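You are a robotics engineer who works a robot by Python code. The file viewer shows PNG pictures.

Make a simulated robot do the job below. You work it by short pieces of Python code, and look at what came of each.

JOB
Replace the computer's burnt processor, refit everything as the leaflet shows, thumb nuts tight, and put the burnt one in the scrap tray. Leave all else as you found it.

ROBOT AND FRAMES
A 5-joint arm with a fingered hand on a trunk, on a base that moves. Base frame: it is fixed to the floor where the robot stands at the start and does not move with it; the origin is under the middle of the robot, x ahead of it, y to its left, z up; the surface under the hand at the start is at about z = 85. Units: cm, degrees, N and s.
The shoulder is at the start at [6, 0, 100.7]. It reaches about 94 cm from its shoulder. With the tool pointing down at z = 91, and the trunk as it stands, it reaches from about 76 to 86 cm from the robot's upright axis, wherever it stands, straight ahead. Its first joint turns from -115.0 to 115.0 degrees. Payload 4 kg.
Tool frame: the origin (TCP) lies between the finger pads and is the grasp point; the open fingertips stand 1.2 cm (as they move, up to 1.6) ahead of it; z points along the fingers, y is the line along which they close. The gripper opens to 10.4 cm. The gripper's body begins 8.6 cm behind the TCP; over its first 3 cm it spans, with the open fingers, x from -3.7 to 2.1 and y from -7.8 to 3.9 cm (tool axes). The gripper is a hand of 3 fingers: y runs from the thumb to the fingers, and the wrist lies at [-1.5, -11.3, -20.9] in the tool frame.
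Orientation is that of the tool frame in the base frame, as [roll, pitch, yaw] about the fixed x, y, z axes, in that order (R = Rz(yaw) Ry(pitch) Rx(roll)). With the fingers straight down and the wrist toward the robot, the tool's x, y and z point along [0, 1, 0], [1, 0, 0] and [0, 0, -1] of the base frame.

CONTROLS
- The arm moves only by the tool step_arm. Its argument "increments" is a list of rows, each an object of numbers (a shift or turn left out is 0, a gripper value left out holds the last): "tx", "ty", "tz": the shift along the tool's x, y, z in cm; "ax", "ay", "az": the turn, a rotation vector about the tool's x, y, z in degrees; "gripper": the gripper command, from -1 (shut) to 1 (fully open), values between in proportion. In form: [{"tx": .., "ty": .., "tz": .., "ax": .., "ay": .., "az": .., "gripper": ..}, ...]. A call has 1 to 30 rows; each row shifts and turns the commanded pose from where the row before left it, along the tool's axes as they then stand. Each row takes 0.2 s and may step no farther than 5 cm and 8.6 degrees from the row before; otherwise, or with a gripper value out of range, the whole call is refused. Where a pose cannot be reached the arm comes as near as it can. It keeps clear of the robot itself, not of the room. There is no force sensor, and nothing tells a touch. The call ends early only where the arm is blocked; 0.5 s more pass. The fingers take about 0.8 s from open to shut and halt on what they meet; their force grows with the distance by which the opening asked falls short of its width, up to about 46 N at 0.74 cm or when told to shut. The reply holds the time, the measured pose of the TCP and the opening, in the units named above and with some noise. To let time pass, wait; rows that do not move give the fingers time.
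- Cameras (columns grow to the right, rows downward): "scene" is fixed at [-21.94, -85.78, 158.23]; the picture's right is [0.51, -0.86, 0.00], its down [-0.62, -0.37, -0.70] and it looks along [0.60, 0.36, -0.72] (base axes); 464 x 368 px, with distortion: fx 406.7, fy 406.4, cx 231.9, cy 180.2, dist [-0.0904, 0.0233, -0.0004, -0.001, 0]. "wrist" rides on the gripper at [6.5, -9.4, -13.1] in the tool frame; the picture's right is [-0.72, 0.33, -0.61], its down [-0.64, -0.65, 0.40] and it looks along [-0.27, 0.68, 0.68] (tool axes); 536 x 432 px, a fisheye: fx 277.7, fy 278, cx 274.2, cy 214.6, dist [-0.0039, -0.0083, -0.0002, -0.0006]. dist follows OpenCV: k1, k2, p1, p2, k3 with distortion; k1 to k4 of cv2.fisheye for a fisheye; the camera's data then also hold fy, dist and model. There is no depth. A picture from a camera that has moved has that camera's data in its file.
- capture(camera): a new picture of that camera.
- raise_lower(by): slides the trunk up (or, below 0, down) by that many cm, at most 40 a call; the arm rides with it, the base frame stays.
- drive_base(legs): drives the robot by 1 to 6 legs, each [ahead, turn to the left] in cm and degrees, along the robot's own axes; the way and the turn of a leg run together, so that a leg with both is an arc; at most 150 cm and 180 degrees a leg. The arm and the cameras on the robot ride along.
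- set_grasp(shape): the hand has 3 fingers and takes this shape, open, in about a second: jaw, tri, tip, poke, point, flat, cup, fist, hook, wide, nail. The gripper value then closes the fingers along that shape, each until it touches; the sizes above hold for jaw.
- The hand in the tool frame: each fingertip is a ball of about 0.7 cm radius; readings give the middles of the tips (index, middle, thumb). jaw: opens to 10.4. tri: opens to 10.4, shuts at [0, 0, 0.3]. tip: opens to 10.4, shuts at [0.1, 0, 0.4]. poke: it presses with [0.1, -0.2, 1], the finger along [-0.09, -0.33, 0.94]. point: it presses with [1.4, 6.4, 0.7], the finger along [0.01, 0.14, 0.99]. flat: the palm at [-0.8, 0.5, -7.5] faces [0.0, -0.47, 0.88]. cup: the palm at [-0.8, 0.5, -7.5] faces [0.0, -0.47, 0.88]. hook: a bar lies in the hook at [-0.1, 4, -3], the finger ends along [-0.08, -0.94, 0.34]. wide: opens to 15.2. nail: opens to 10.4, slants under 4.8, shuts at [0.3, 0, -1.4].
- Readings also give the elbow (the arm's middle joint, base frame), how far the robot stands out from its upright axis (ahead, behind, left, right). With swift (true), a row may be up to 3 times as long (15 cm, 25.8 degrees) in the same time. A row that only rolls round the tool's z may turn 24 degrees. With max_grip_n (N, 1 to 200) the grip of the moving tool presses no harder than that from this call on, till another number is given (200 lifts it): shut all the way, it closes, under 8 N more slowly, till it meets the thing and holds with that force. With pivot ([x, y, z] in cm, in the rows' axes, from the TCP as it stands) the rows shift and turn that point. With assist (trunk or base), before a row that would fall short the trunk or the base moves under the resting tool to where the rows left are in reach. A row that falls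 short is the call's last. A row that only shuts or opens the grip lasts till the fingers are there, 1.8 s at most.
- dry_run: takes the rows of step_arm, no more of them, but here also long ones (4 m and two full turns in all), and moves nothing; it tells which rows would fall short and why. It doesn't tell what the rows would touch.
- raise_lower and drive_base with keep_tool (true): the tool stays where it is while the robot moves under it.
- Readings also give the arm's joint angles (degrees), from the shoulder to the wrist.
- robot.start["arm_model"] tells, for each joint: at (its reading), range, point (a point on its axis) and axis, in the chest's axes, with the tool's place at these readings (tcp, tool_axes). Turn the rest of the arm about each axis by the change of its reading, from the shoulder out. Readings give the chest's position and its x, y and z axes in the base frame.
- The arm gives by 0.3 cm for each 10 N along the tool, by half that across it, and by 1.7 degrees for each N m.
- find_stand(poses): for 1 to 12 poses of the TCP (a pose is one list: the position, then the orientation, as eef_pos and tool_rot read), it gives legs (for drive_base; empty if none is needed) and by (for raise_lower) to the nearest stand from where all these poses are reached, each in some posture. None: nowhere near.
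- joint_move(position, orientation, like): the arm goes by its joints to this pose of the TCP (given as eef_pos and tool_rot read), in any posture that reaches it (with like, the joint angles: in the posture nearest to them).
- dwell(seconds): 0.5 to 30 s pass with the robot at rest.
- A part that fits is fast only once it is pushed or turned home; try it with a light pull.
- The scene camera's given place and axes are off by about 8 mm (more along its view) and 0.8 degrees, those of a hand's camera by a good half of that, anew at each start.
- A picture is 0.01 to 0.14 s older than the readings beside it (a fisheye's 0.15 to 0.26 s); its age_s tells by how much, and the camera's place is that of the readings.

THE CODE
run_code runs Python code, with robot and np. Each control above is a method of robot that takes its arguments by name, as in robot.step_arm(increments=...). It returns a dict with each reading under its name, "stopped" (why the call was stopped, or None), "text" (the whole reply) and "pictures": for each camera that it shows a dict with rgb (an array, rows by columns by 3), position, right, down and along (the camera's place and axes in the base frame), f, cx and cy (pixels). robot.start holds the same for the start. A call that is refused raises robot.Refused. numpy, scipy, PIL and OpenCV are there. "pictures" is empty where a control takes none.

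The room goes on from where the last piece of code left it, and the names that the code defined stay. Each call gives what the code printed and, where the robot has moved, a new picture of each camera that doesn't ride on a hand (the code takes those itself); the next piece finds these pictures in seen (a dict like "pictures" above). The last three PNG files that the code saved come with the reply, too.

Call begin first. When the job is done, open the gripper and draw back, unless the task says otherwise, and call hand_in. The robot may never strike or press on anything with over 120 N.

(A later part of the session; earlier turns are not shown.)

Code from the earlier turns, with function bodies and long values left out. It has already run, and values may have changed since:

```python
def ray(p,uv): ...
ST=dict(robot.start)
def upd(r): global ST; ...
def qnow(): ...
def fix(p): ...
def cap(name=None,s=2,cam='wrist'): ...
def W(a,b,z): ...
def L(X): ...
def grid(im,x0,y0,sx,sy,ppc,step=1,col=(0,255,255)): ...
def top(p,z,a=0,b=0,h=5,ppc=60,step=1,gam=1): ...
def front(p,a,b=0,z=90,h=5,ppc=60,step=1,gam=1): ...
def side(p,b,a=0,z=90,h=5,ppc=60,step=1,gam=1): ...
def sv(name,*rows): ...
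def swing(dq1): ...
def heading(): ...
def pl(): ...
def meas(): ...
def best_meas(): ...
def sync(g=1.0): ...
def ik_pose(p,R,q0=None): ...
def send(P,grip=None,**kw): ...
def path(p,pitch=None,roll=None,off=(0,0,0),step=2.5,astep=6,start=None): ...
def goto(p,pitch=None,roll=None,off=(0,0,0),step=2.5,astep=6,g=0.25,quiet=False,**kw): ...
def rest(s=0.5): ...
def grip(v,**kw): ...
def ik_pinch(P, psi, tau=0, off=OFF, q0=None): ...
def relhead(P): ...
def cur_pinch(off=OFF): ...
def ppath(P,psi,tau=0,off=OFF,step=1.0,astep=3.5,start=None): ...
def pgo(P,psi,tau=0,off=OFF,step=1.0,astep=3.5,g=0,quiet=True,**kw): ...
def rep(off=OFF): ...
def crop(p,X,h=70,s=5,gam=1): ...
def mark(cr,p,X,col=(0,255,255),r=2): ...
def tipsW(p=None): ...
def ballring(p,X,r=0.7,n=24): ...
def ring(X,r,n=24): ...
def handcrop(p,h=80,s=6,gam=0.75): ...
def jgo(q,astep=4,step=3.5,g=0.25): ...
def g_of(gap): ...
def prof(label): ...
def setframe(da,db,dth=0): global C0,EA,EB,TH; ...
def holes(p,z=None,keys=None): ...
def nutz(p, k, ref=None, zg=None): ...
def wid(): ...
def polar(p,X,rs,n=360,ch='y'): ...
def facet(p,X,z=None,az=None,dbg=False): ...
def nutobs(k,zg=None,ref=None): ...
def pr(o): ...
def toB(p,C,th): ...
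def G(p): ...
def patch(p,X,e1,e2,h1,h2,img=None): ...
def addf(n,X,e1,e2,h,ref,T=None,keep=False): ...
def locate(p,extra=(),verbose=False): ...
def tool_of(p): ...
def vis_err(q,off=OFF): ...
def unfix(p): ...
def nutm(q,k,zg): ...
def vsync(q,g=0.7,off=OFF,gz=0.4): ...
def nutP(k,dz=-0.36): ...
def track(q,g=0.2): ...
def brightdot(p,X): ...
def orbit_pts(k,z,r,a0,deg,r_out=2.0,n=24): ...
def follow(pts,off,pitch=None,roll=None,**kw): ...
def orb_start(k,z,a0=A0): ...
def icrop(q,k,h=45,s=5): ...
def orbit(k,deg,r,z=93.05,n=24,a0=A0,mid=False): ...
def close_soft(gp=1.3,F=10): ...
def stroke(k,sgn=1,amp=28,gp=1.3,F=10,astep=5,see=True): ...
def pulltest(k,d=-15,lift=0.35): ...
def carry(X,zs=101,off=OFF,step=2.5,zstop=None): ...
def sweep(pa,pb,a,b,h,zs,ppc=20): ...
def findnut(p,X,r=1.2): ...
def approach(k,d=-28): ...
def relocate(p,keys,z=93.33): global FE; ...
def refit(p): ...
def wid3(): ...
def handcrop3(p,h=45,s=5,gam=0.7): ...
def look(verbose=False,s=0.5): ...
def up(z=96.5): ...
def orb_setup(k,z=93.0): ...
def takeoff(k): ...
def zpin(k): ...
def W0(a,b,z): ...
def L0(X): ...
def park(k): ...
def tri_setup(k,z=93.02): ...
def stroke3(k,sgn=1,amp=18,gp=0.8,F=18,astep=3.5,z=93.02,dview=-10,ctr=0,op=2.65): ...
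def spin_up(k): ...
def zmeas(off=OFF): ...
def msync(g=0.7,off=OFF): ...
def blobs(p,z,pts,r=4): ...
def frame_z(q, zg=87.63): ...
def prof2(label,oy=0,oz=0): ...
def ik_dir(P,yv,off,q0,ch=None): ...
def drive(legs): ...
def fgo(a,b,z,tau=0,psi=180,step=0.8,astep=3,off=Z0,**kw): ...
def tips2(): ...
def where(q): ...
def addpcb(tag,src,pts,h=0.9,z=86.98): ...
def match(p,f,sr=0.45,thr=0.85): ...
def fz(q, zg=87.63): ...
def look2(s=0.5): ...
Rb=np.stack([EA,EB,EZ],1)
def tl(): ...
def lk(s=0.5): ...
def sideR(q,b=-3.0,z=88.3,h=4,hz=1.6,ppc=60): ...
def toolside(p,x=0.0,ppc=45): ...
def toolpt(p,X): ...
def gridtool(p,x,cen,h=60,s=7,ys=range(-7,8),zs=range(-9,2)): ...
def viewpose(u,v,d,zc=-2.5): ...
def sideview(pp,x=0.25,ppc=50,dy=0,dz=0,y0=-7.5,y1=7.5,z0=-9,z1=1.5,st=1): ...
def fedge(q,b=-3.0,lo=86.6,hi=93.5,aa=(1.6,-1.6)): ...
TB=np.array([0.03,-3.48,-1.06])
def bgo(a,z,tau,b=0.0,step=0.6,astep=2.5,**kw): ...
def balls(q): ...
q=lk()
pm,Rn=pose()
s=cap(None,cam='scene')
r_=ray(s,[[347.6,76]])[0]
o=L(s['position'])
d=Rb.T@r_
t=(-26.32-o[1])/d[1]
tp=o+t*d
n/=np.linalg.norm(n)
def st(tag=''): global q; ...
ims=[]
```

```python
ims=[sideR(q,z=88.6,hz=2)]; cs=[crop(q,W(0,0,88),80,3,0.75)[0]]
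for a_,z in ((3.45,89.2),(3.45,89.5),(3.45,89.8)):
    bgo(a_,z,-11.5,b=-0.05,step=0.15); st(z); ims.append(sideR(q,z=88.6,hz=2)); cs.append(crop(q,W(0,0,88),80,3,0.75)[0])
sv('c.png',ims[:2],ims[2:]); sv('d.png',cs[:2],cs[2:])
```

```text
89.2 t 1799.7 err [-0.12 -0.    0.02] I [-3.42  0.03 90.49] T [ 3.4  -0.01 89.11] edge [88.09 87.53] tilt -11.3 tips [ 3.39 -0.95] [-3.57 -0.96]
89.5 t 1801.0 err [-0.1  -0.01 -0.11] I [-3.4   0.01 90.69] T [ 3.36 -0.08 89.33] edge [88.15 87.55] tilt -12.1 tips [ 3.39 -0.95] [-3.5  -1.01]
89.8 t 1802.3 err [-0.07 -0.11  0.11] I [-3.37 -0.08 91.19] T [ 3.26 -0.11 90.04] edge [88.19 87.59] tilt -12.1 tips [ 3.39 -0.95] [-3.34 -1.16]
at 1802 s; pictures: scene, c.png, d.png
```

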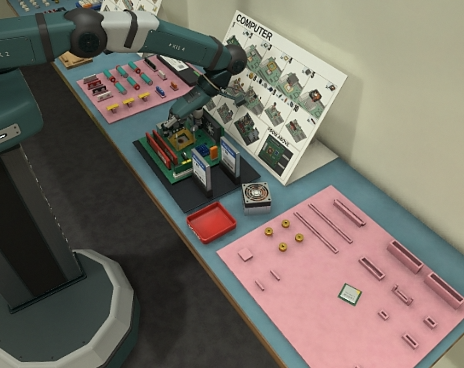

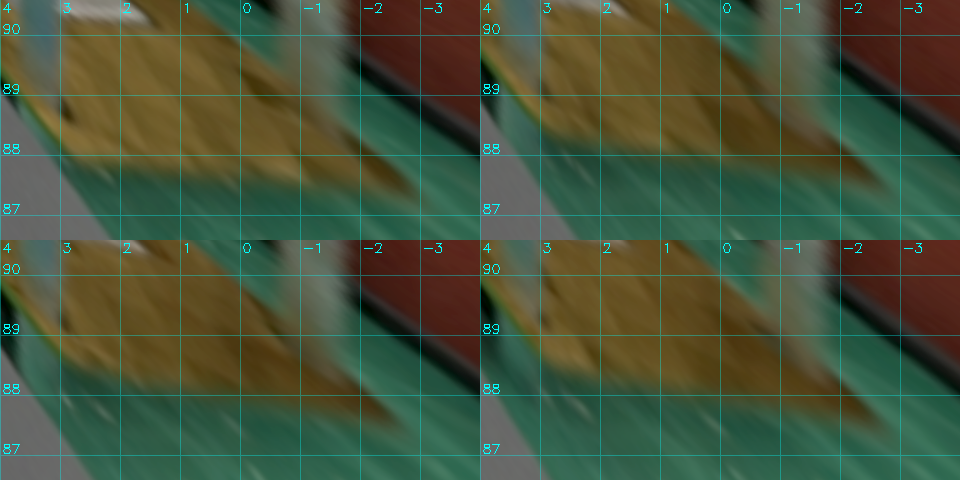

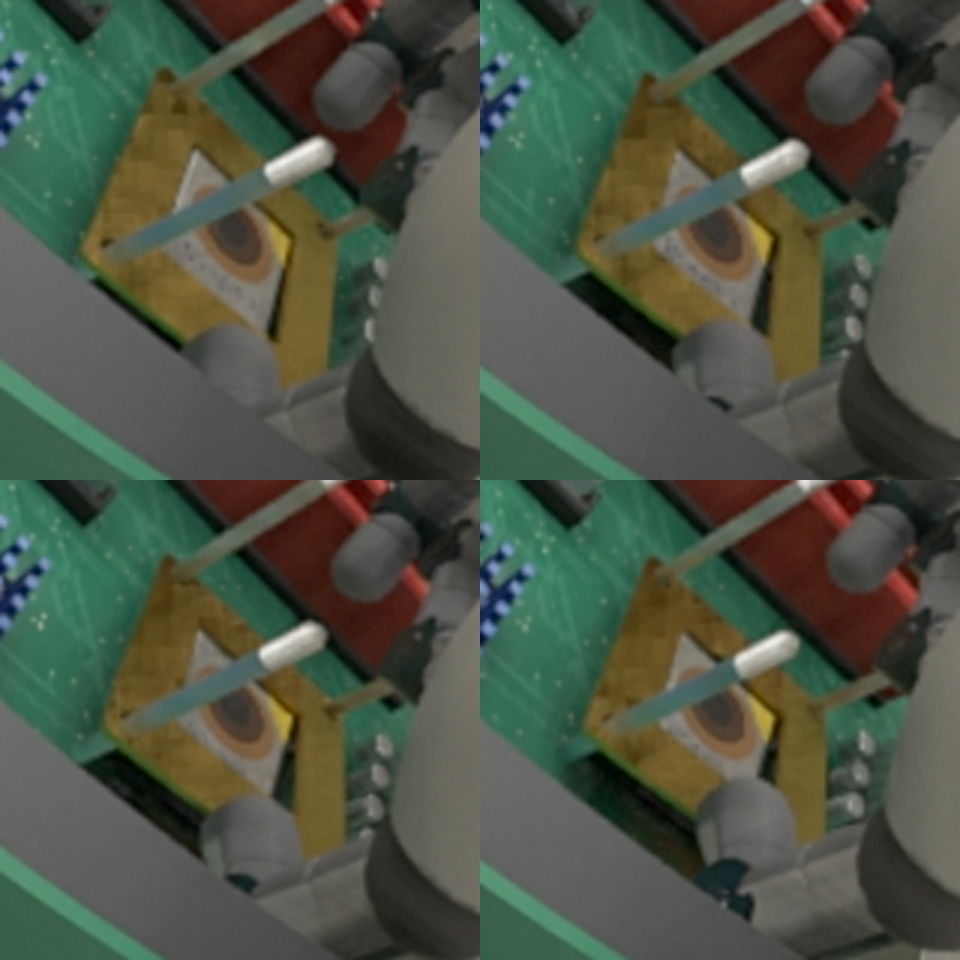

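```python
bgo(3.45,90.2,-11.5,b=-0.05,step=0.2); rest(3); st('free')
bgo(3.22,90.0,-11.5,b=-0.02,step=0.2)
ims=[]
for z in (89.6,89.3,88.9,88.6):
    bgo(3.22,z,-11.5,b=-0.02,step=0.15); st(z); ims.append(sideR(q,z=88.6,hz=2))
sv('c.png',ims[:2],ims[2:]); sv('d.png',[crop(q,W(0,0,88),80,4,0.75)[0]])
```

```text
free t 1806.6 err [-0.16  0.   -0.05] I [-3.46  0.03 91.43] T [ 3.35 -0.02 90.26] edge [88.13 87.59] tilt -10.9 tips [ 3.39 -0.95] [-3.51 -1.17]
89.6 t 1808.8 err [-0.12  0.09  0.05] I [-3.65  0.14 90.93] T [ 3.16  0.09 89.76] edge [88.11 87.59] tilt -10.5 tips [ 3.39 -0.95] [-3.51 -1.17]
89.3 t 1810.2 err [0.04 0.03 0.07] I [-3.49  0.09 90.65] T [ 3.31  0.03 89.48] edge [87.61 87.59] tilt -0.4 tips [ 3.39 -0.95] [-3.51 -1.17]
88.9 t 1811.8 err [-0.01  0.04  0.03] I [-3.54  0.1  90.22] T [ 3.26  0.05 89.03] edge [87.57 87.63] tilt 1.2 tips [ 3.39 -0.95] [-3.51 -1.17]
88.6 t 1813.2 err [-0.16  0.07 -0.01] I [-3.69  0.12 89.87] T [ 3.11  0.07 88.7 ] edge [87.59 87.61] tilt 0.4 tips [ 3.39 -0.95] [-3.51 -1.17]
at 1813 s; pictures: scene, c.png, d.png
```

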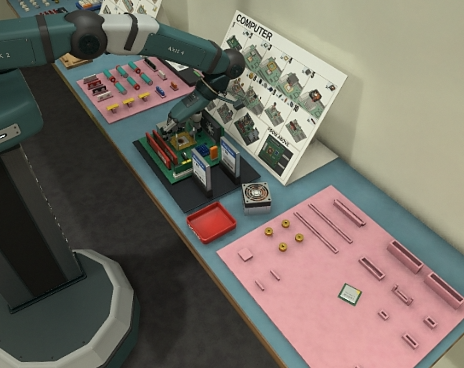

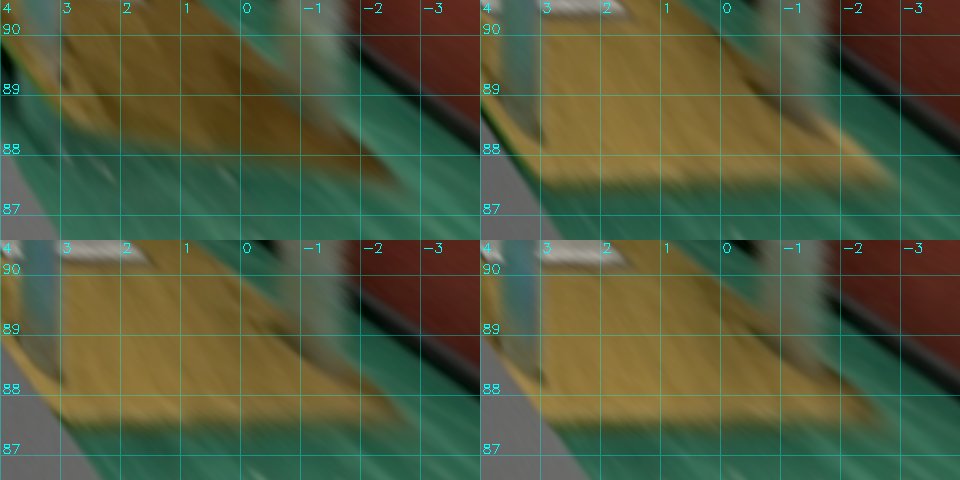

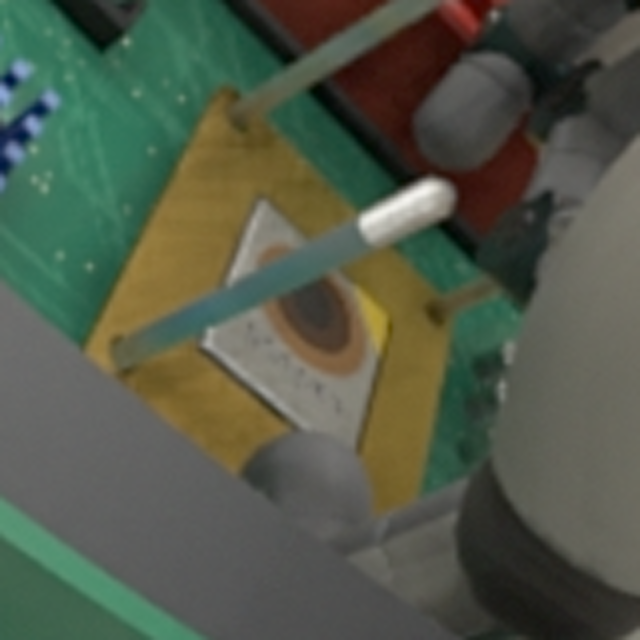

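```python
bgo(3.45,89.3,-11.5,b=-0.02,step=0.3)
grip(g_of(4.3),max_grip_n=10); rest(); print(ST['fingertips'])
TB=np.array([0.1,-2.92,-1.47])
bgo(3.3,88.9,-14,b=-0.02,step=0.3); st('above'); print(qnow())
ims=[]
for z in (88.5,88.35,88.25,88.15):
    bgo(3.3,z,-14,b=-0.02,step=0.15); st(z); ims.append(sideR(q,z=88.6,hz=2))
sv('c.png',ims[:2],ims[2:]); sv('d.png',[crop(q,W(0,0,88),80,4,0.75)[0]])
```

```text
[[0.09, 2.75, -1.4], [-0.88, -0.39, -4.72], [0.06, -2.89, -1.53]]
Traceback (most recent call last):
  File "code121", line 4, in <module>
    bgo(3.3,88.9,-14,b=-0.02,step=0.3); st('above'); print(qnow())
    ~~~^^^^^^^^^^^^^^^^^^^^^^^^^^^^^^^
  File "code114", line 4, in bgo
    def bgo(a,z,tau,b=0.0,step=0.6,astep=2.5,**kw): return fgo(a,b,z,tau,step=step,astep=astep,off=TB,**kw)
                                                           ~~~^^^^^^^^^^^^^^^^^^^^^^^^^^^^^^^^^^^^^^^^^^^^^
  File "code88", line 8, in fgo
    if e>0.01 or np.any(q<RG[:,0]) or np.any(q>RG[:,1]): raise Exception('unreachable %s'%q)
                                                         ^^^^^^^^^^^^^^^^^^^^^^^^^^^^^^^^^^^
Exception: unreachable [-82.    93.19  20.21 117.48 170.38]
at 1815 s; pictures: scene
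```

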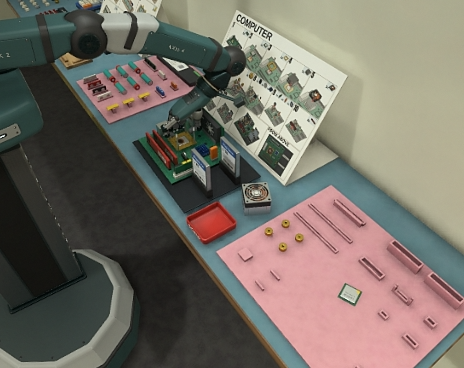

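```python
grip(g_of(5.2),max_grip_n=10); rest(); print(ST['fingertips'])
TB=np.array([0.05,-3.36,-1.2])
bgo(3.35,88.9,-12.4,b=-0.02,step=0.3); st('above'); print(qnow())
ims=[]
for z in (88.5,88.35,88.25,88.15):
    bgo(3.35,z,-12.4,b=-0.02,step=0.15); st(z); ims.append(sideR(q,z=88.6,hz=2))
sv('c.png',ims[:2],ims[2:]); sv('d.png',[crop(q,W(0,0,88),80,4,0.75)[0]])
```

```text
[[0.02, 3.28, -1.12], [-0.88, -0.39, -4.72], [-0.08, -3.42, -1.19]]
above t 1817.7 err [-0.13  0.08 -0.  ] I [-3.28  0.09 90.24] T [ 3.28  0.19 88.89] edge [87.61 87.63] tilt 0.4 tips [ 3.28 -1.12] [-3.42 -1.19]
[-82.   87.8  30.5 111.4 170.1]
88.5 t 1819.1 err [-0.21 -0.04 -0.12] I [-3.37 -0.05 89.71] T [ 3.2   0.07 88.37] edge [87.57 87.55] tilt -0.4 tips [ 3.28 -1.12] [-3.42 -1.19]
88.35 t 1820.1 err [-0.18  0.07 -0.06] I [-3.33  0.04 89.62] T [ 3.23  0.18 88.29] edge [87.63 87.85] tilt 4.5 tips [ 3.28 -1.12] [-3.42 -1.19]
88.25 t 1821.1 err [-0.19  0.03 -0.01] I [-3.35  0.01 89.56] T [ 3.22  0.14 88.23] edge [87.61 87.91] tilt 6.1 tips [ 3.28 -1.12] [-3.42 -1.19]
88.15 t 1822.0 err [-0.15  0.05  0.07] I [-3.31  0.04 89.54] T [ 3.12  0.08 88.31] edge [87.61 87.93] tilt 6.5 tips [ 3.28 -1.12] [-3.26 -1.26]
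at 1822 s; pictures: scene, c.png, d.png
```

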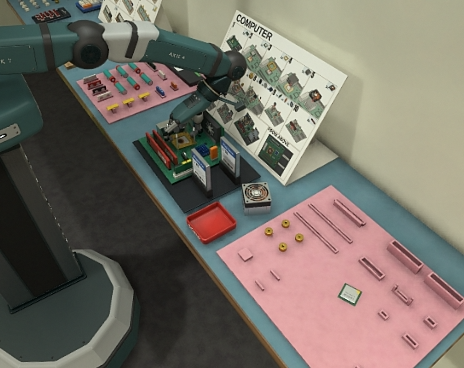

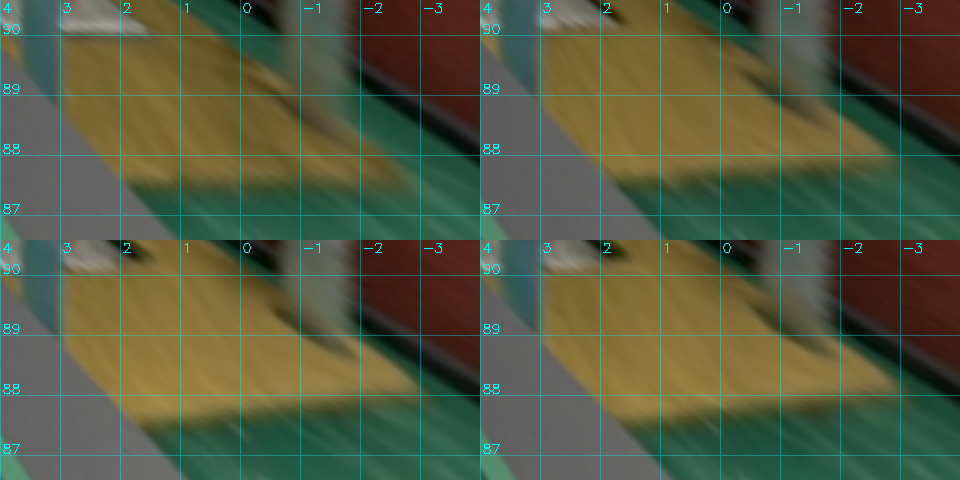

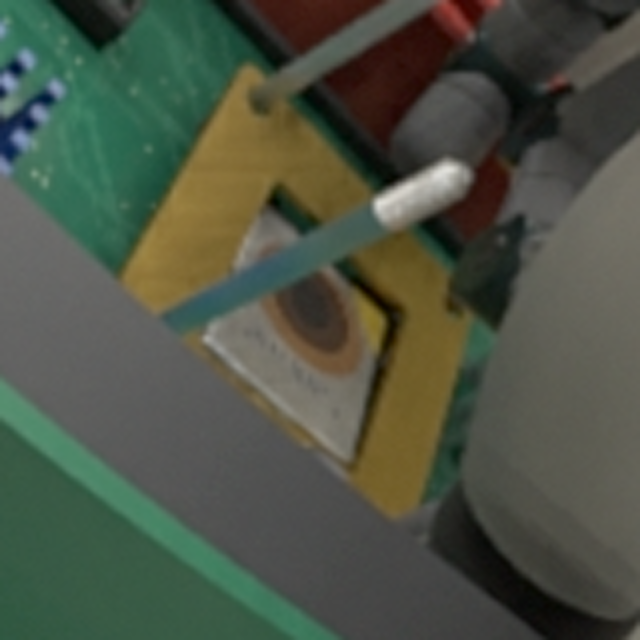

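```python
bgo(3.35,89.0,-12.4,b=-0.02,step=0.3); bgo(3.4,93,-7,step=1.0); bgo(3.5,100,0,step=1.5)
upd(robot.set_grasp(shape='tip')); grip(g_of(5.55),max_grip_n=10); rest(); print(ST['fingertips'])
TB=np.array([0.0,-3.55,0.3])
bgo(3.45,92,1.5,step=1.5); bgo(3.45,89.0,1.5,step=0.8); st('above')
ims=[]
for z in (88.4,88.25,88.12,88.0):
    bgo(3.45,z,1.5,step=0.2); st(z); ims.append(sideR(q,z=88.6,hz=2))
sv('c.png',ims[:2],ims[2:]); sv('d.png',[crop(q,W(0,0,88),80,4,0.75)[0]])
```

```text
[[-0.03, 3.48, 0.44], [-0.88, -0.39, -4.72], [-0.01, -3.57, 0.24]]
above t 1832.0 err [-0.08  0.02 -0.02] I [-3.65  0.06 88.7 ] T [ 3.39  0.02 89.04] edge [87.57 87.53] tilt -0.8 tips [3.48 0.44] [-3.57  0.24]
88.4 t 1833.5 err [-0.14 -0.02 -0.09] I [-3.72  0.03 88.03] T [ 3.32 -0.02 88.37] edge [87.53 87.53] tilt 0.0 tips [3.48 0.44] [-3.57  0.24]
88.25 t 1834.5 err [-0.09 -0.01 -0.08] I [-3.66  0.05 87.89] T [ 3.38 -0.   88.23] edge [87.53 87.53] tilt 0.0 tips [3.48 0.44] [-3.57  0.24]
88.12 t 1835.4 err [-0.07 -0.   -0.04] I [-3.64  0.05 87.81] T [ 3.4   0.   88.14] edge [87.53 87.51] tilt -0.4 tips [3.48 0.44] [-3.57  0.24]
88.0 t 1836.4 err [-0.05  0.03  0.06] I [-3.62  0.08 87.79] T [ 3.42  0.04 88.12] edge [87.55 87.53] tilt -0.4 tips [3.48 0.44] [-3.57  0.24]
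at 1836 s; pictures: scene, c.png, d.png
```

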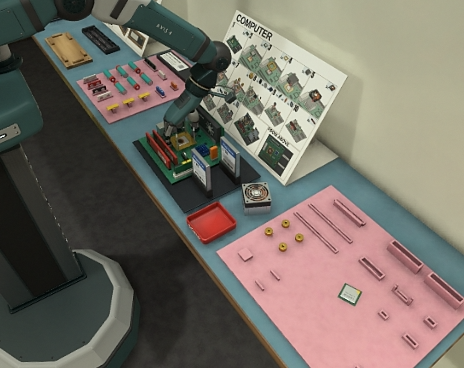

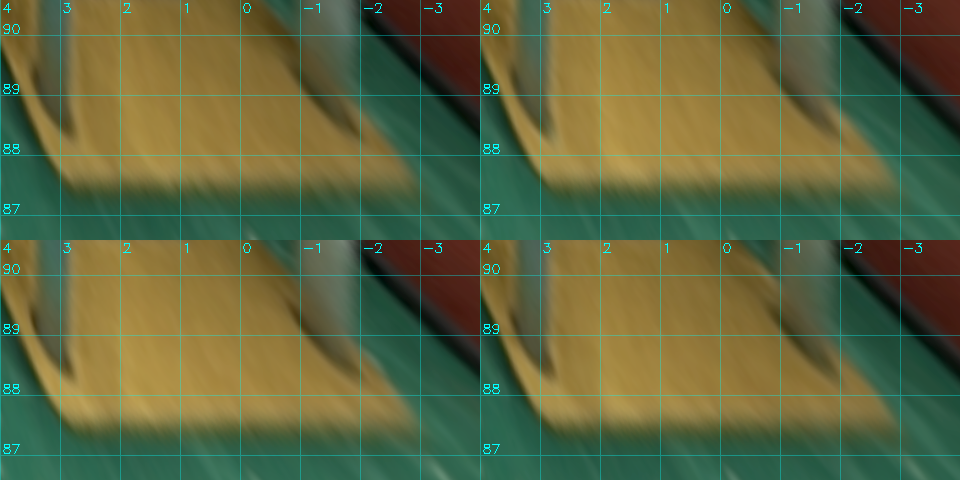

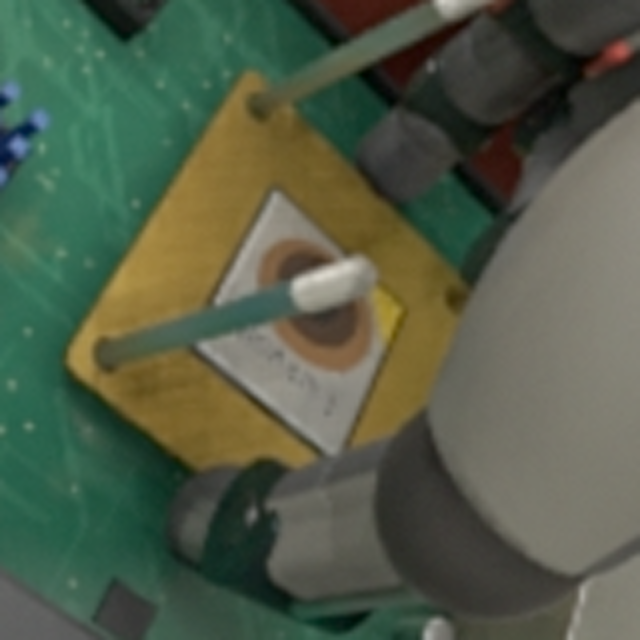

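```python
bgo(3.4,88.35,0.5,step=0.2); bgo(3.25,88.35,0.0,step=0.2)
ims=[]
for z in (88.25,88.15,88.05,87.97):
    bgo(3.25,z,-0.3,step=0.2); st(z); ims.append(sideR(q,z=88.6,hz=2))
sv('c.png',ims[:2],ims[2:]); sv('d.png',[crop(q,W(0,0,88),80,4,0.75)[0]])
```

```text
88.25 t 1838.8 err [-0.13  0.03  0.05] I [-3.86 -0.01 88.3 ] T [ 3.14  0.03 88.36] edge [87.61 87.59] tilt -0.4 tips [3.43 0.32] [-3.57  0.24]
88.15 t 1840.0 err [-0.08  0.04  0.01] I [-3.81 -0.   88.17] T [ 3.19  0.04 88.23] edge [87.69 87.85] tilt 3.3 tips [3.43 0.32] [-3.57  0.24]
88.05 t 1840.8 err [-0.08  0.05  0.11] I [-3.81  0.01 88.16] T [ 3.19  0.05 88.22] edge [87.69 87.85] tilt 3.3 tips [3.43 0.32] [-3.57  0.24]
87.97 t 1842.0 err [-0.08  0.09  0.04] I [-3.81  0.05 88.  ] T [ 3.19  0.09 88.07] edge [87.79 88.35] tilt 11.3 tips [3.43 0.32] [-3.57  0.24]
at 1842 s; pictures: scene, c.png, d.png
```

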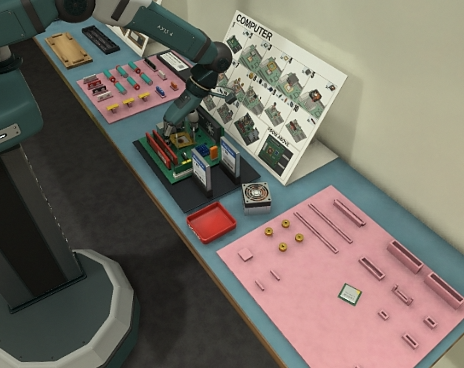

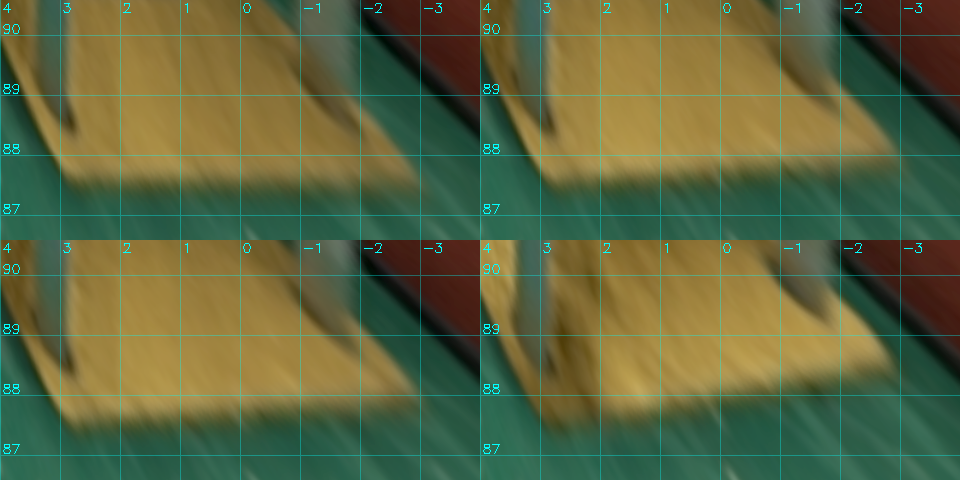

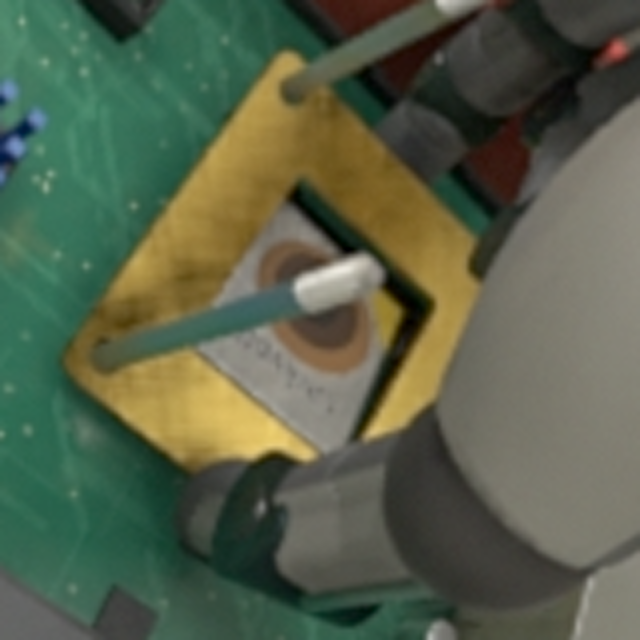

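```python
bgo(3.25,87.87,-0.3,step=0.2); st('press'); ims=[sideR(q,z=88.6,hz=2)]
grip(g_of(4.9),max_grip_n=4); st('closed'); ims.append(sideR(q,z=88.6,hz=2))
for a_,z in((3.35,88.15),(3.45,88.35)):
    bgo(a_,z,-0.3,step=0.15); st(z); ims.append(sideR(q,z=88.6,hz=2))
sv('c.png',ims[:2],ims[2:]); sv('d.png',[crop(q,W(0,0,88),80,4,0.75)[0]])
```

```text
press t 1843.2 err [-0.1   0.01  0.06] I [-3.83 -0.03 87.93] T [ 3.19  0.12 87.95] edge [87.81 88.35] tilt 10.9 tips [3.43 0.32] [-3.59  0.3 ]
closed t 1844.6 err [-0.1  -0.01  0.17] I [-3.41  0.   87.94] T [ 2.94  0.11 87.97] edge [87.79 88.33] tilt 10.9 tips [3.01 0.38] [-3.34  0.38]
88.15 t 1846.0 err [-0.15 -0.01 -0.04] I [-3.49 -0.02 87.96] T [ 2.84 -0.05 88.1 ] edge [87.79 88.31] tilt 10.5 tips [3.14 0.47] [-3.19  0.31]
88.35 t 1847.2 err [-0.19  0.08 -0.07] I [-3.45  0.01 88.21] T [ 2.87  0.09 88.29] edge [87.83 88.35] tilt 10.5 tips [3.16 0.39] [-3.16  0.29]
at 1847 s; pictures: scene, c.png, d.png
```

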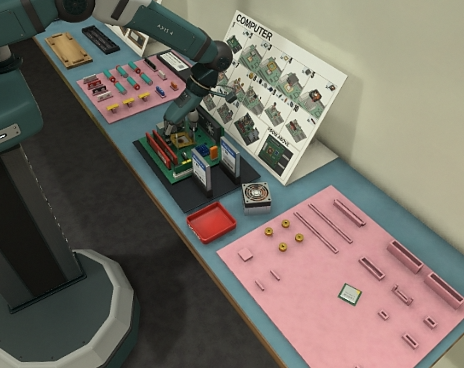

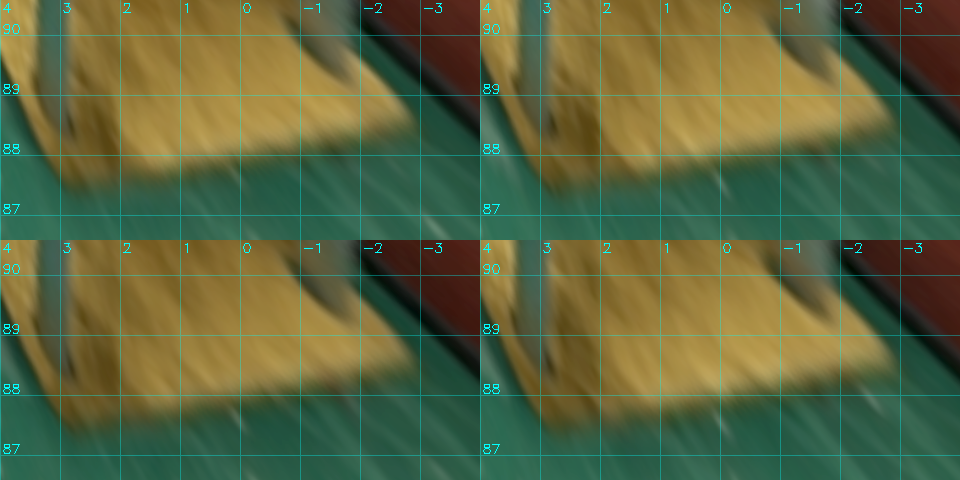

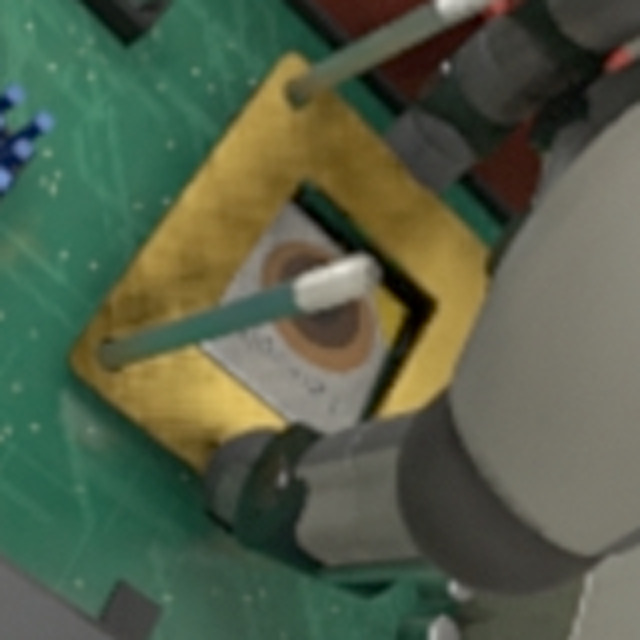

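```python
bgo(3.55,88.55,-0.3,step=0.12,max_grip_n=7); st('more'); ims=[sideR(q,z=88.6,hz=2)]
bgo(3.2,88.5,-0.3,step=0.15); st('away'); ims.append(sideR(q,z=88.6,hz=2))
bgo(3.2,90.5,-0.3,step=0.5); rest(2); st('up'); ims.append(sideR(q,z=88.6,hz=2))
sv('c.png',ims); sv('d.png',[crop(q,W(0,0,88),80,4,0.75)[0]])
```

```text
more t 1848.6 err [-0.18 -0.03  0.01] I [-3.54  0.06 88.49] T [ 3.07 -0.07 88.58] edge [87.83 88.29] tilt 9.3 tips [3.36 0.4 ] [-3.25  0.27]
away t 1850.0 err [-0.2  -0.03 -0.13] I [-3.47  0.02 88.26] T [ 2.7  -0.06 88.39] edge [87.81 88.27] tilt 9.3 tips [2.92 0.45] [-3.25  0.27]
up t 1853.7 err [-0.15 -0.02 -0.06] I [-3.6  -0.03 90.35] T [ 2.75 -0.05 90.47] edge [87.61 87.59] tilt -0.4 tips [3.1  0.43] [-3.25  0.27]
at 1854 s; pictures: scene, c.png, d.png
```

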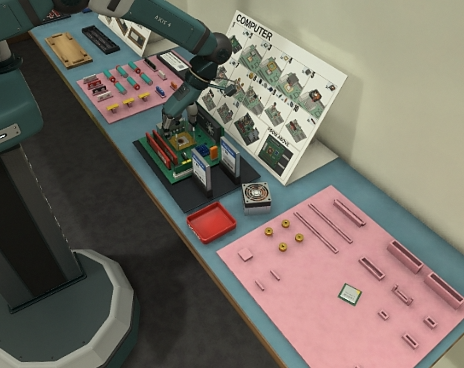

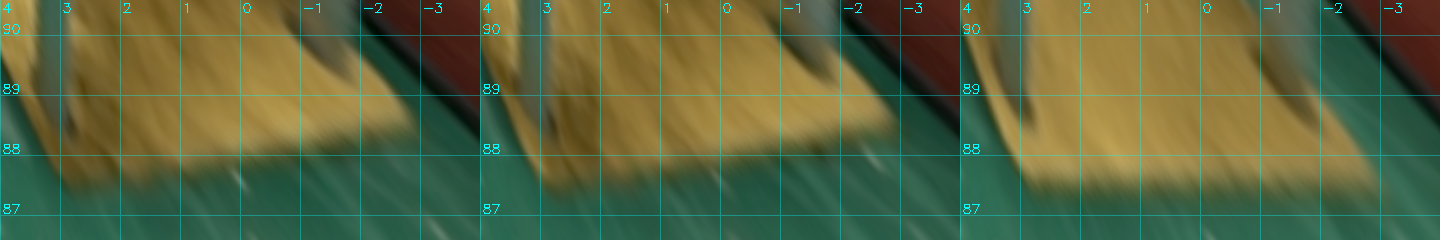

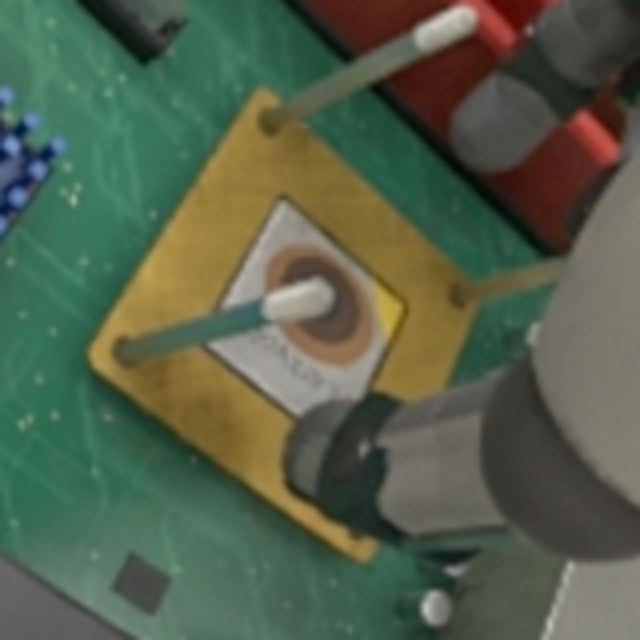

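```python
grip(g_of(5.6),max_grip_n=10); rest(); print(ST['fingertips'])
bgo(3.27,88.5,-0.3,step=0.5); st('above')
for z in (88.15,87.97,87.85):
    bgo(3.27,z,-0.3,step=0.12); st(z)
grip(g_of(4.9),max_grip_n=7); st('closed')
bgo(3.4,88.3,-0.3,step=0.15); st('lift')
grip(g_of(6.0),max_grip_n=7); st('open'); ims=[sideR(q,z=88.6,hz=2)]
rest(3); st('wait'); ims.append(sideR(q,z=88.6,hz=2))
sv('c.png',ims); sv('d.png',[crop(q,W(0,0,88),80,4,0.75)[0]])
```

```text
[[0.05, 3.54, 0.35], [-0.98, -0.42, -4.74], [-0.04, -3.52, 0.3]]
above t 1856.6 err [-0.09  0.02  0.02] I [-3.91 -0.03 88.51] T [ 3.15  0.06 88.52] edge [87.63 87.59] tilt -0.8 tips [3.54 0.35] [-3.52  0.3 ]
88.15 t 1858.0 err [-0.11  0.09 -0.03] I [-3.93  0.03 88.09] T [ 3.34  0.09 88.06] edge [87.77 88.07] tilt 6.1 tips [3.54 0.35] [-3.73  0.36]
87.97 t 1859.5 err [-0.02  0.08 -0.02] I [-3.84  0.04 87.91] T [ 3.34 -0.04 87.87] edge [87.77 88.29] tilt 10.5 tips [3.54 0.35] [-3.64  0.37]
87.85 t 1860.5 err [-0.1   0.06  0.05] I [-3.92  0.01 87.87] T [ 3.31  0.03 87.94] edge [87.81 88.35] tilt 10.9 tips [3.54 0.35] [-3.69  0.26]
closed t 1862.1 err [-0.04 -0.01  0.16] I [-3.41 -0.01 87.9 ] T [ 2.78  0.1  88.09] edge [87.81 88.37] tilt 11.3 tips [3.09 0.4 ] [-3.1   0.23]
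lift t 1863.6 err [-0.1   0.08 -0.18] I [-3.34  0.09 88.08] T [ 2.83  0.14 88.11] edge [87.83 88.35] tilt 10.5 tips [3.09 0.35] [-3.08  0.32]
open t 1865.0 err [-0.08  0.1  -0.18] I [-3.98  0.17 88.06] T [ 3.51  0.18 88.1 ] edge [87.63 87.55] tilt -1.6 tips [3.74 0.4 ] [-3.74  0.32]
wait t 1868.5 err [-0.09  0.09 -0.19] I [-3.98  0.17 88.06] T [ 3.5   0.17 88.1 ] edge [87.63 87.57] tilt -1.2 tips [3.74 0.4 ] [-3.74  0.32]
at 1868 s; pictures: scene, c.png, d.png
```

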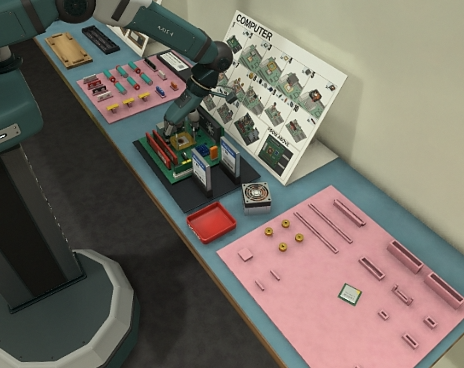

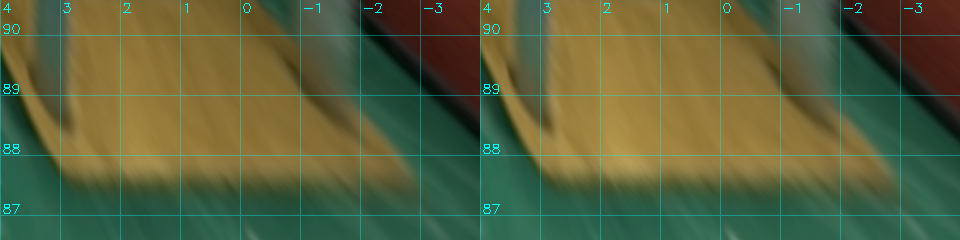

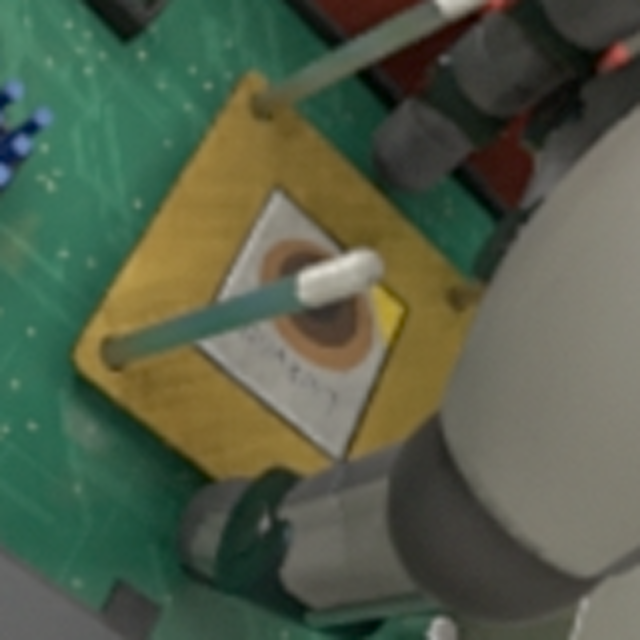

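```python
bgo(3.45,89.5,-0.3,step=0.5); bgo(3.5,100,0,step=1.5)
upd(robot.set_grasp(shape='nail')); grip(g_of(5.45),max_grip_n=12); rest(); print(ST['fingertips'])
TB=np.array([0.03,-3.5,-1.02])
bgo(3.75,96,-3,step=1.5); bgo(3.75,92,-8,step=1.0); bgo(3.75,89.0,-10.8,step=0.7); st('above')
bgo(3.75,88.1,-10.8,step=0.3); st('down')
bgo(3.42,88.1,-10.8,step=0.12); st('in')
sv('c.png',[sideR(q,z=88.6,hz=2)]); sv('d.png',[crop(q,W(0,0,88),80,4,0.75)[0]])
```

```text
[[-0.02, 3.41, -0.9], [-0.92, -0.35, -4.69], [-0.02, -3.42, -1.05]]
above t 1879.0 err [-0.17  0.   -0.12] I [-3.23  0.1  90.07] T [ 3.51  0.05 88.93] edge [87.69 87.67] tilt -0.4 tips [ 3.41 -0.9 ] [-3.42 -1.05]
down t 1880.5 err [-0.17 -0.05 -0.2 ] I [-3.23  0.03 89.09] T [ 3.51 -0.01 87.95] edge [87.61 87.55] tilt -1.2 tips [ 3.41 -0.9 ] [-3.42 -1.05]
in t 1881.9 err [-0.08  0.04 -0.09] I [-3.47  0.13 89.19] T [ 3.44  0.07 88.01] edge [87.63 87.57] tilt -1.2 tips [ 3.41 -0.9 ] [-3.6  -1.03]
at 1882 s; pictures: scene, c.png, d.png
```

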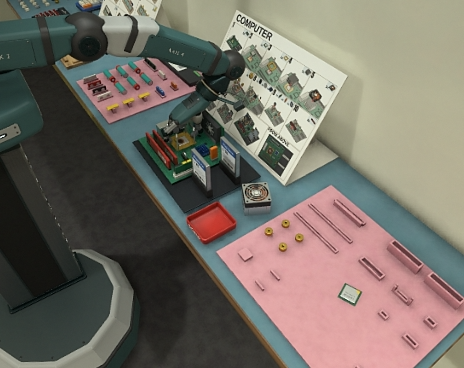

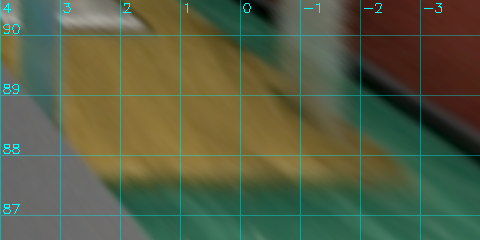

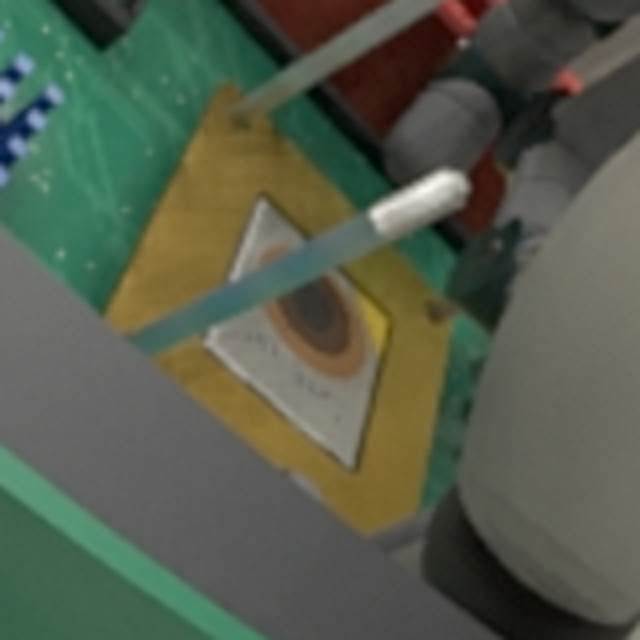

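```python
bgo(3.45,88.38,-10.8,step=0.12); st('up')
ims=[]
for a_,z in((3.45,88.2),(3.48,88.05),(3.5,87.92)):
    bgo(a_,z,-10.8,step=0.08); st(z); ims.append(sideR(q,z=88.6,hz=2))
sv('c.png',ims); sv('d.png',[crop(q,W(0,0,88),80,4,0.75)[0]])
```

```text
up t 1883.5 err [-0.11 -0.03 -0.15] I [-3.46  0.06 89.42] T [ 3.3  -0.02 88.14] edge [87.61 87.57] tilt -0.8 tips [ 3.41 -0.9 ] [-3.47 -0.92]
88.2 t 1885.0 err [-0.15 -0.03 -0.04] I [-3.52  0.06 89.32] T [ 3.34 -0.07 88.24] edge [87.61 87.57] tilt -0.8 tips [ 3.41 -0.9 ] [-3.53 -1.11]
88.05 t 1886.1 err [-0.22 -0.05  0.01] I [-3.54  0.01 89.28] T [ 3.27 -0.02 88.05] edge [87.81 88.25] tilt 8.9 tips [ 3.41 -0.9 ] [-3.51 -1.01]
87.92 t 1887.3 err [-0.19 -0.08  0.06] I [-3.5  -0.01 89.17] T [ 3.32 -0.05 87.98] edge [87.83 88.41] tilt 11.7 tips [ 3.41 -0.9 ] [-3.51 -1.01]
at 1887 s; pictures: scene, c.png, d.png
```

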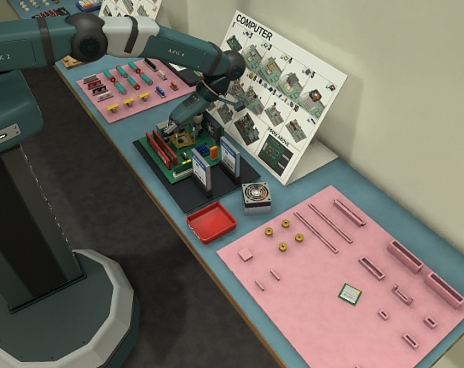

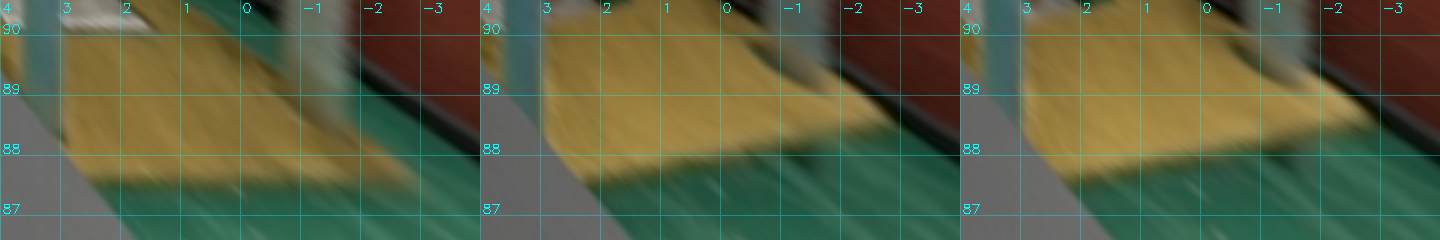

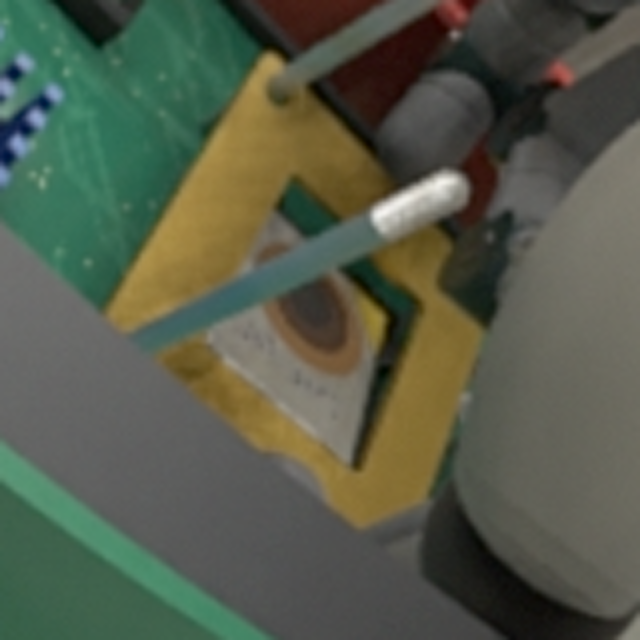

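```python
bgo(3.53,87.92,-8.4,step=0.1,astep=0.9); st('tilt'); ims=[sideR(q,z=88.6,hz=2)]; cs=[crop(q,W(0,0,88),80,3,0.75)[0]]
grip(g_of(4.5),max_grip_n=5); st('closed'); ims.append(sideR(q,z=88.6,hz=2)); cs.append(crop(q,W(0,0,88),80,3,0.75)[0])
sv('c.png',ims,cs)
```

```text
tilt t 1888.8 err [-0.19  0.04 -0.02] I [-3.42  0.09 88.87] T [ 3.35  0.07 87.89] edge [87.75 88.05] tilt 6.1 tips [ 3.33 -0.95] [-3.51 -1.01]
closed t 1890.0 err [-0.13  0.04 -0.06] I [-2.95 -0.06 88.91] T [ 3.32  0.02 87.95] edge [87.73 87.91] tilt 3.7 tips [ 2.93 -1.14] [-3.41 -1.1 ]
at 1890 s; pictures: scene, c.png
```

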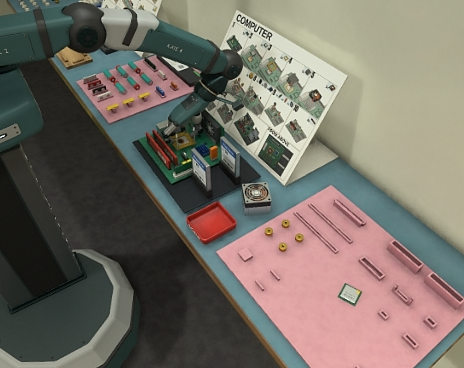

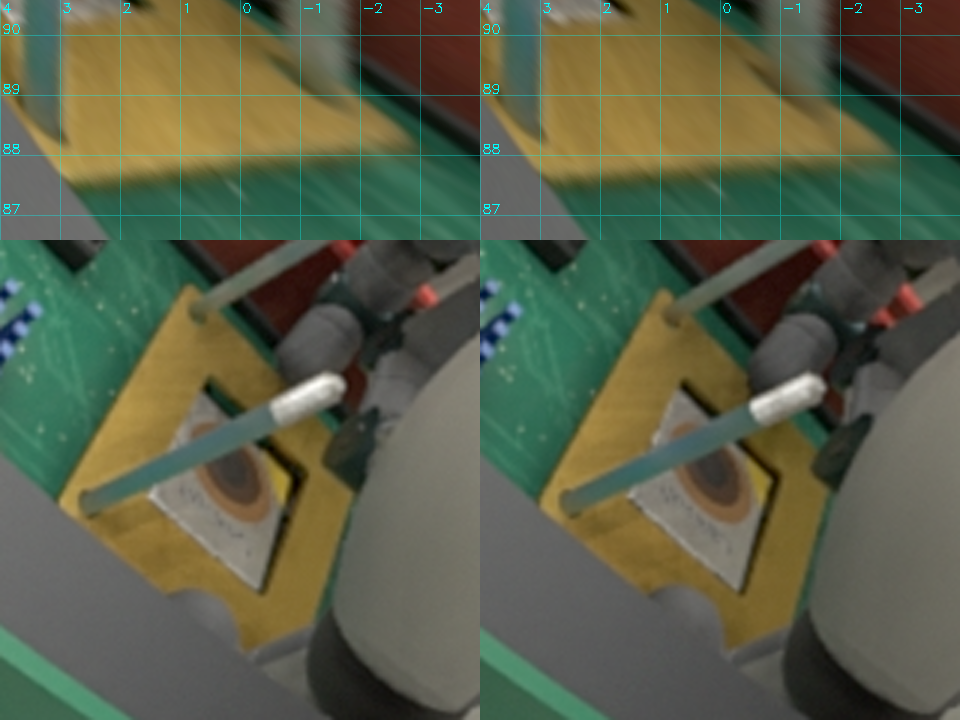

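```python
bgo(3.6,88.1,-10.8,step=0.15,astep=1.2); grip(g_of(5.45),max_grip_n=12); st('reopen')
bgo(3.48,88.38,-10.6,step=0.12); st('up')
for a_,z in((3.46,88.2),(3.48,88.05),(3.5,87.92)):
    bgo(a_,z,-10.6,step=0.08); st(z)
sv('c.png',[sideR(q,z=88.6,hz=2)]); sv('d.png',[crop(q,W(-1,0,88.5),60,6,0.75)[0]])
```

```text
reopen t 1892.2 err [-0.24  0.   -0.09] I [-3.47  0.02 89.23] T [ 3.48  0.03 88.01] edge [87.63 87.65] tilt 0.4 tips [ 3.43 -0.93] [-3.62 -1.04]
up t 1893.4 err [-0.17 -0.01 -0.09] I [-3.52  0.   89.5 ] T [ 3.31  0.05 88.24] edge [87.65 87.61] tilt -0.8 tips [ 3.43 -0.93] [-3.51 -0.97]
88.2 t 1894.9 err [-0.2  -0.07 -0.13] I [-3.57 -0.05 89.27] T [ 3.26 -0.   88.03] edge [87.77 88.23] tilt 9.3 tips [ 3.43 -0.93] [-3.51 -0.97]
88.05 t 1895.9 err [-0.18 -0.01 -0.  ] I [-3.53  0.   89.24] T [ 3.3   0.06 88.01] edge [87.77 88.25] tilt 9.7 tips [ 3.43 -0.93] [-3.51 -0.97]
87.92 t 1897.1 err [-0.16 -0.    0.08] I [-3.49  0.01 89.18] T [ 3.38  0.06 88.04] edge [87.79 88.23] tilt 8.9 tips [ 3.43 -0.93] [-3.54 -1.05]
at 1897 s; pictures: scene, c.png, d.png
```

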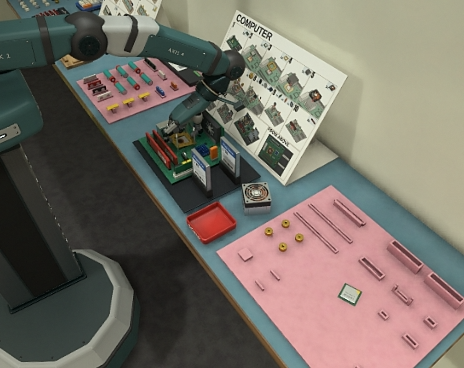

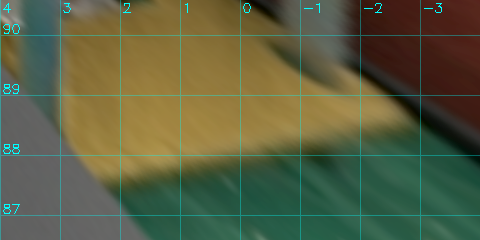

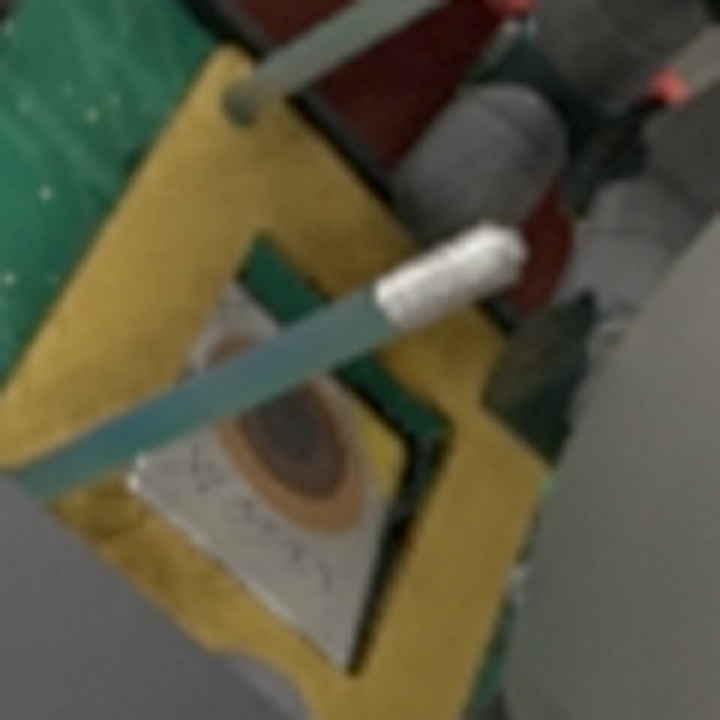

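```python
for a_ in (3.43,3.37):
    bgo(a_,87.9,-10.6,step=0.08); st(a_)
    if fedge(q,aa=(-1.6,))[0]>88.34: break
sv('c.png',[sideR(q,z=88.6,hz=2)]); sv('d.png',[crop(q,W(-1,0,88.5),60,6,0.75)[0]])
```

```text
3.43 t 1898.2 err [-0.14 -0.04  0.12] I [-3.54 -0.02 89.19] T [ 3.34  0.03 88.05] edge [87.79 88.41] tilt 12.5 tips [ 3.43 -0.93] [-3.54 -1.05]
at 1898 s; pictures: scene, c.png, d.png
```

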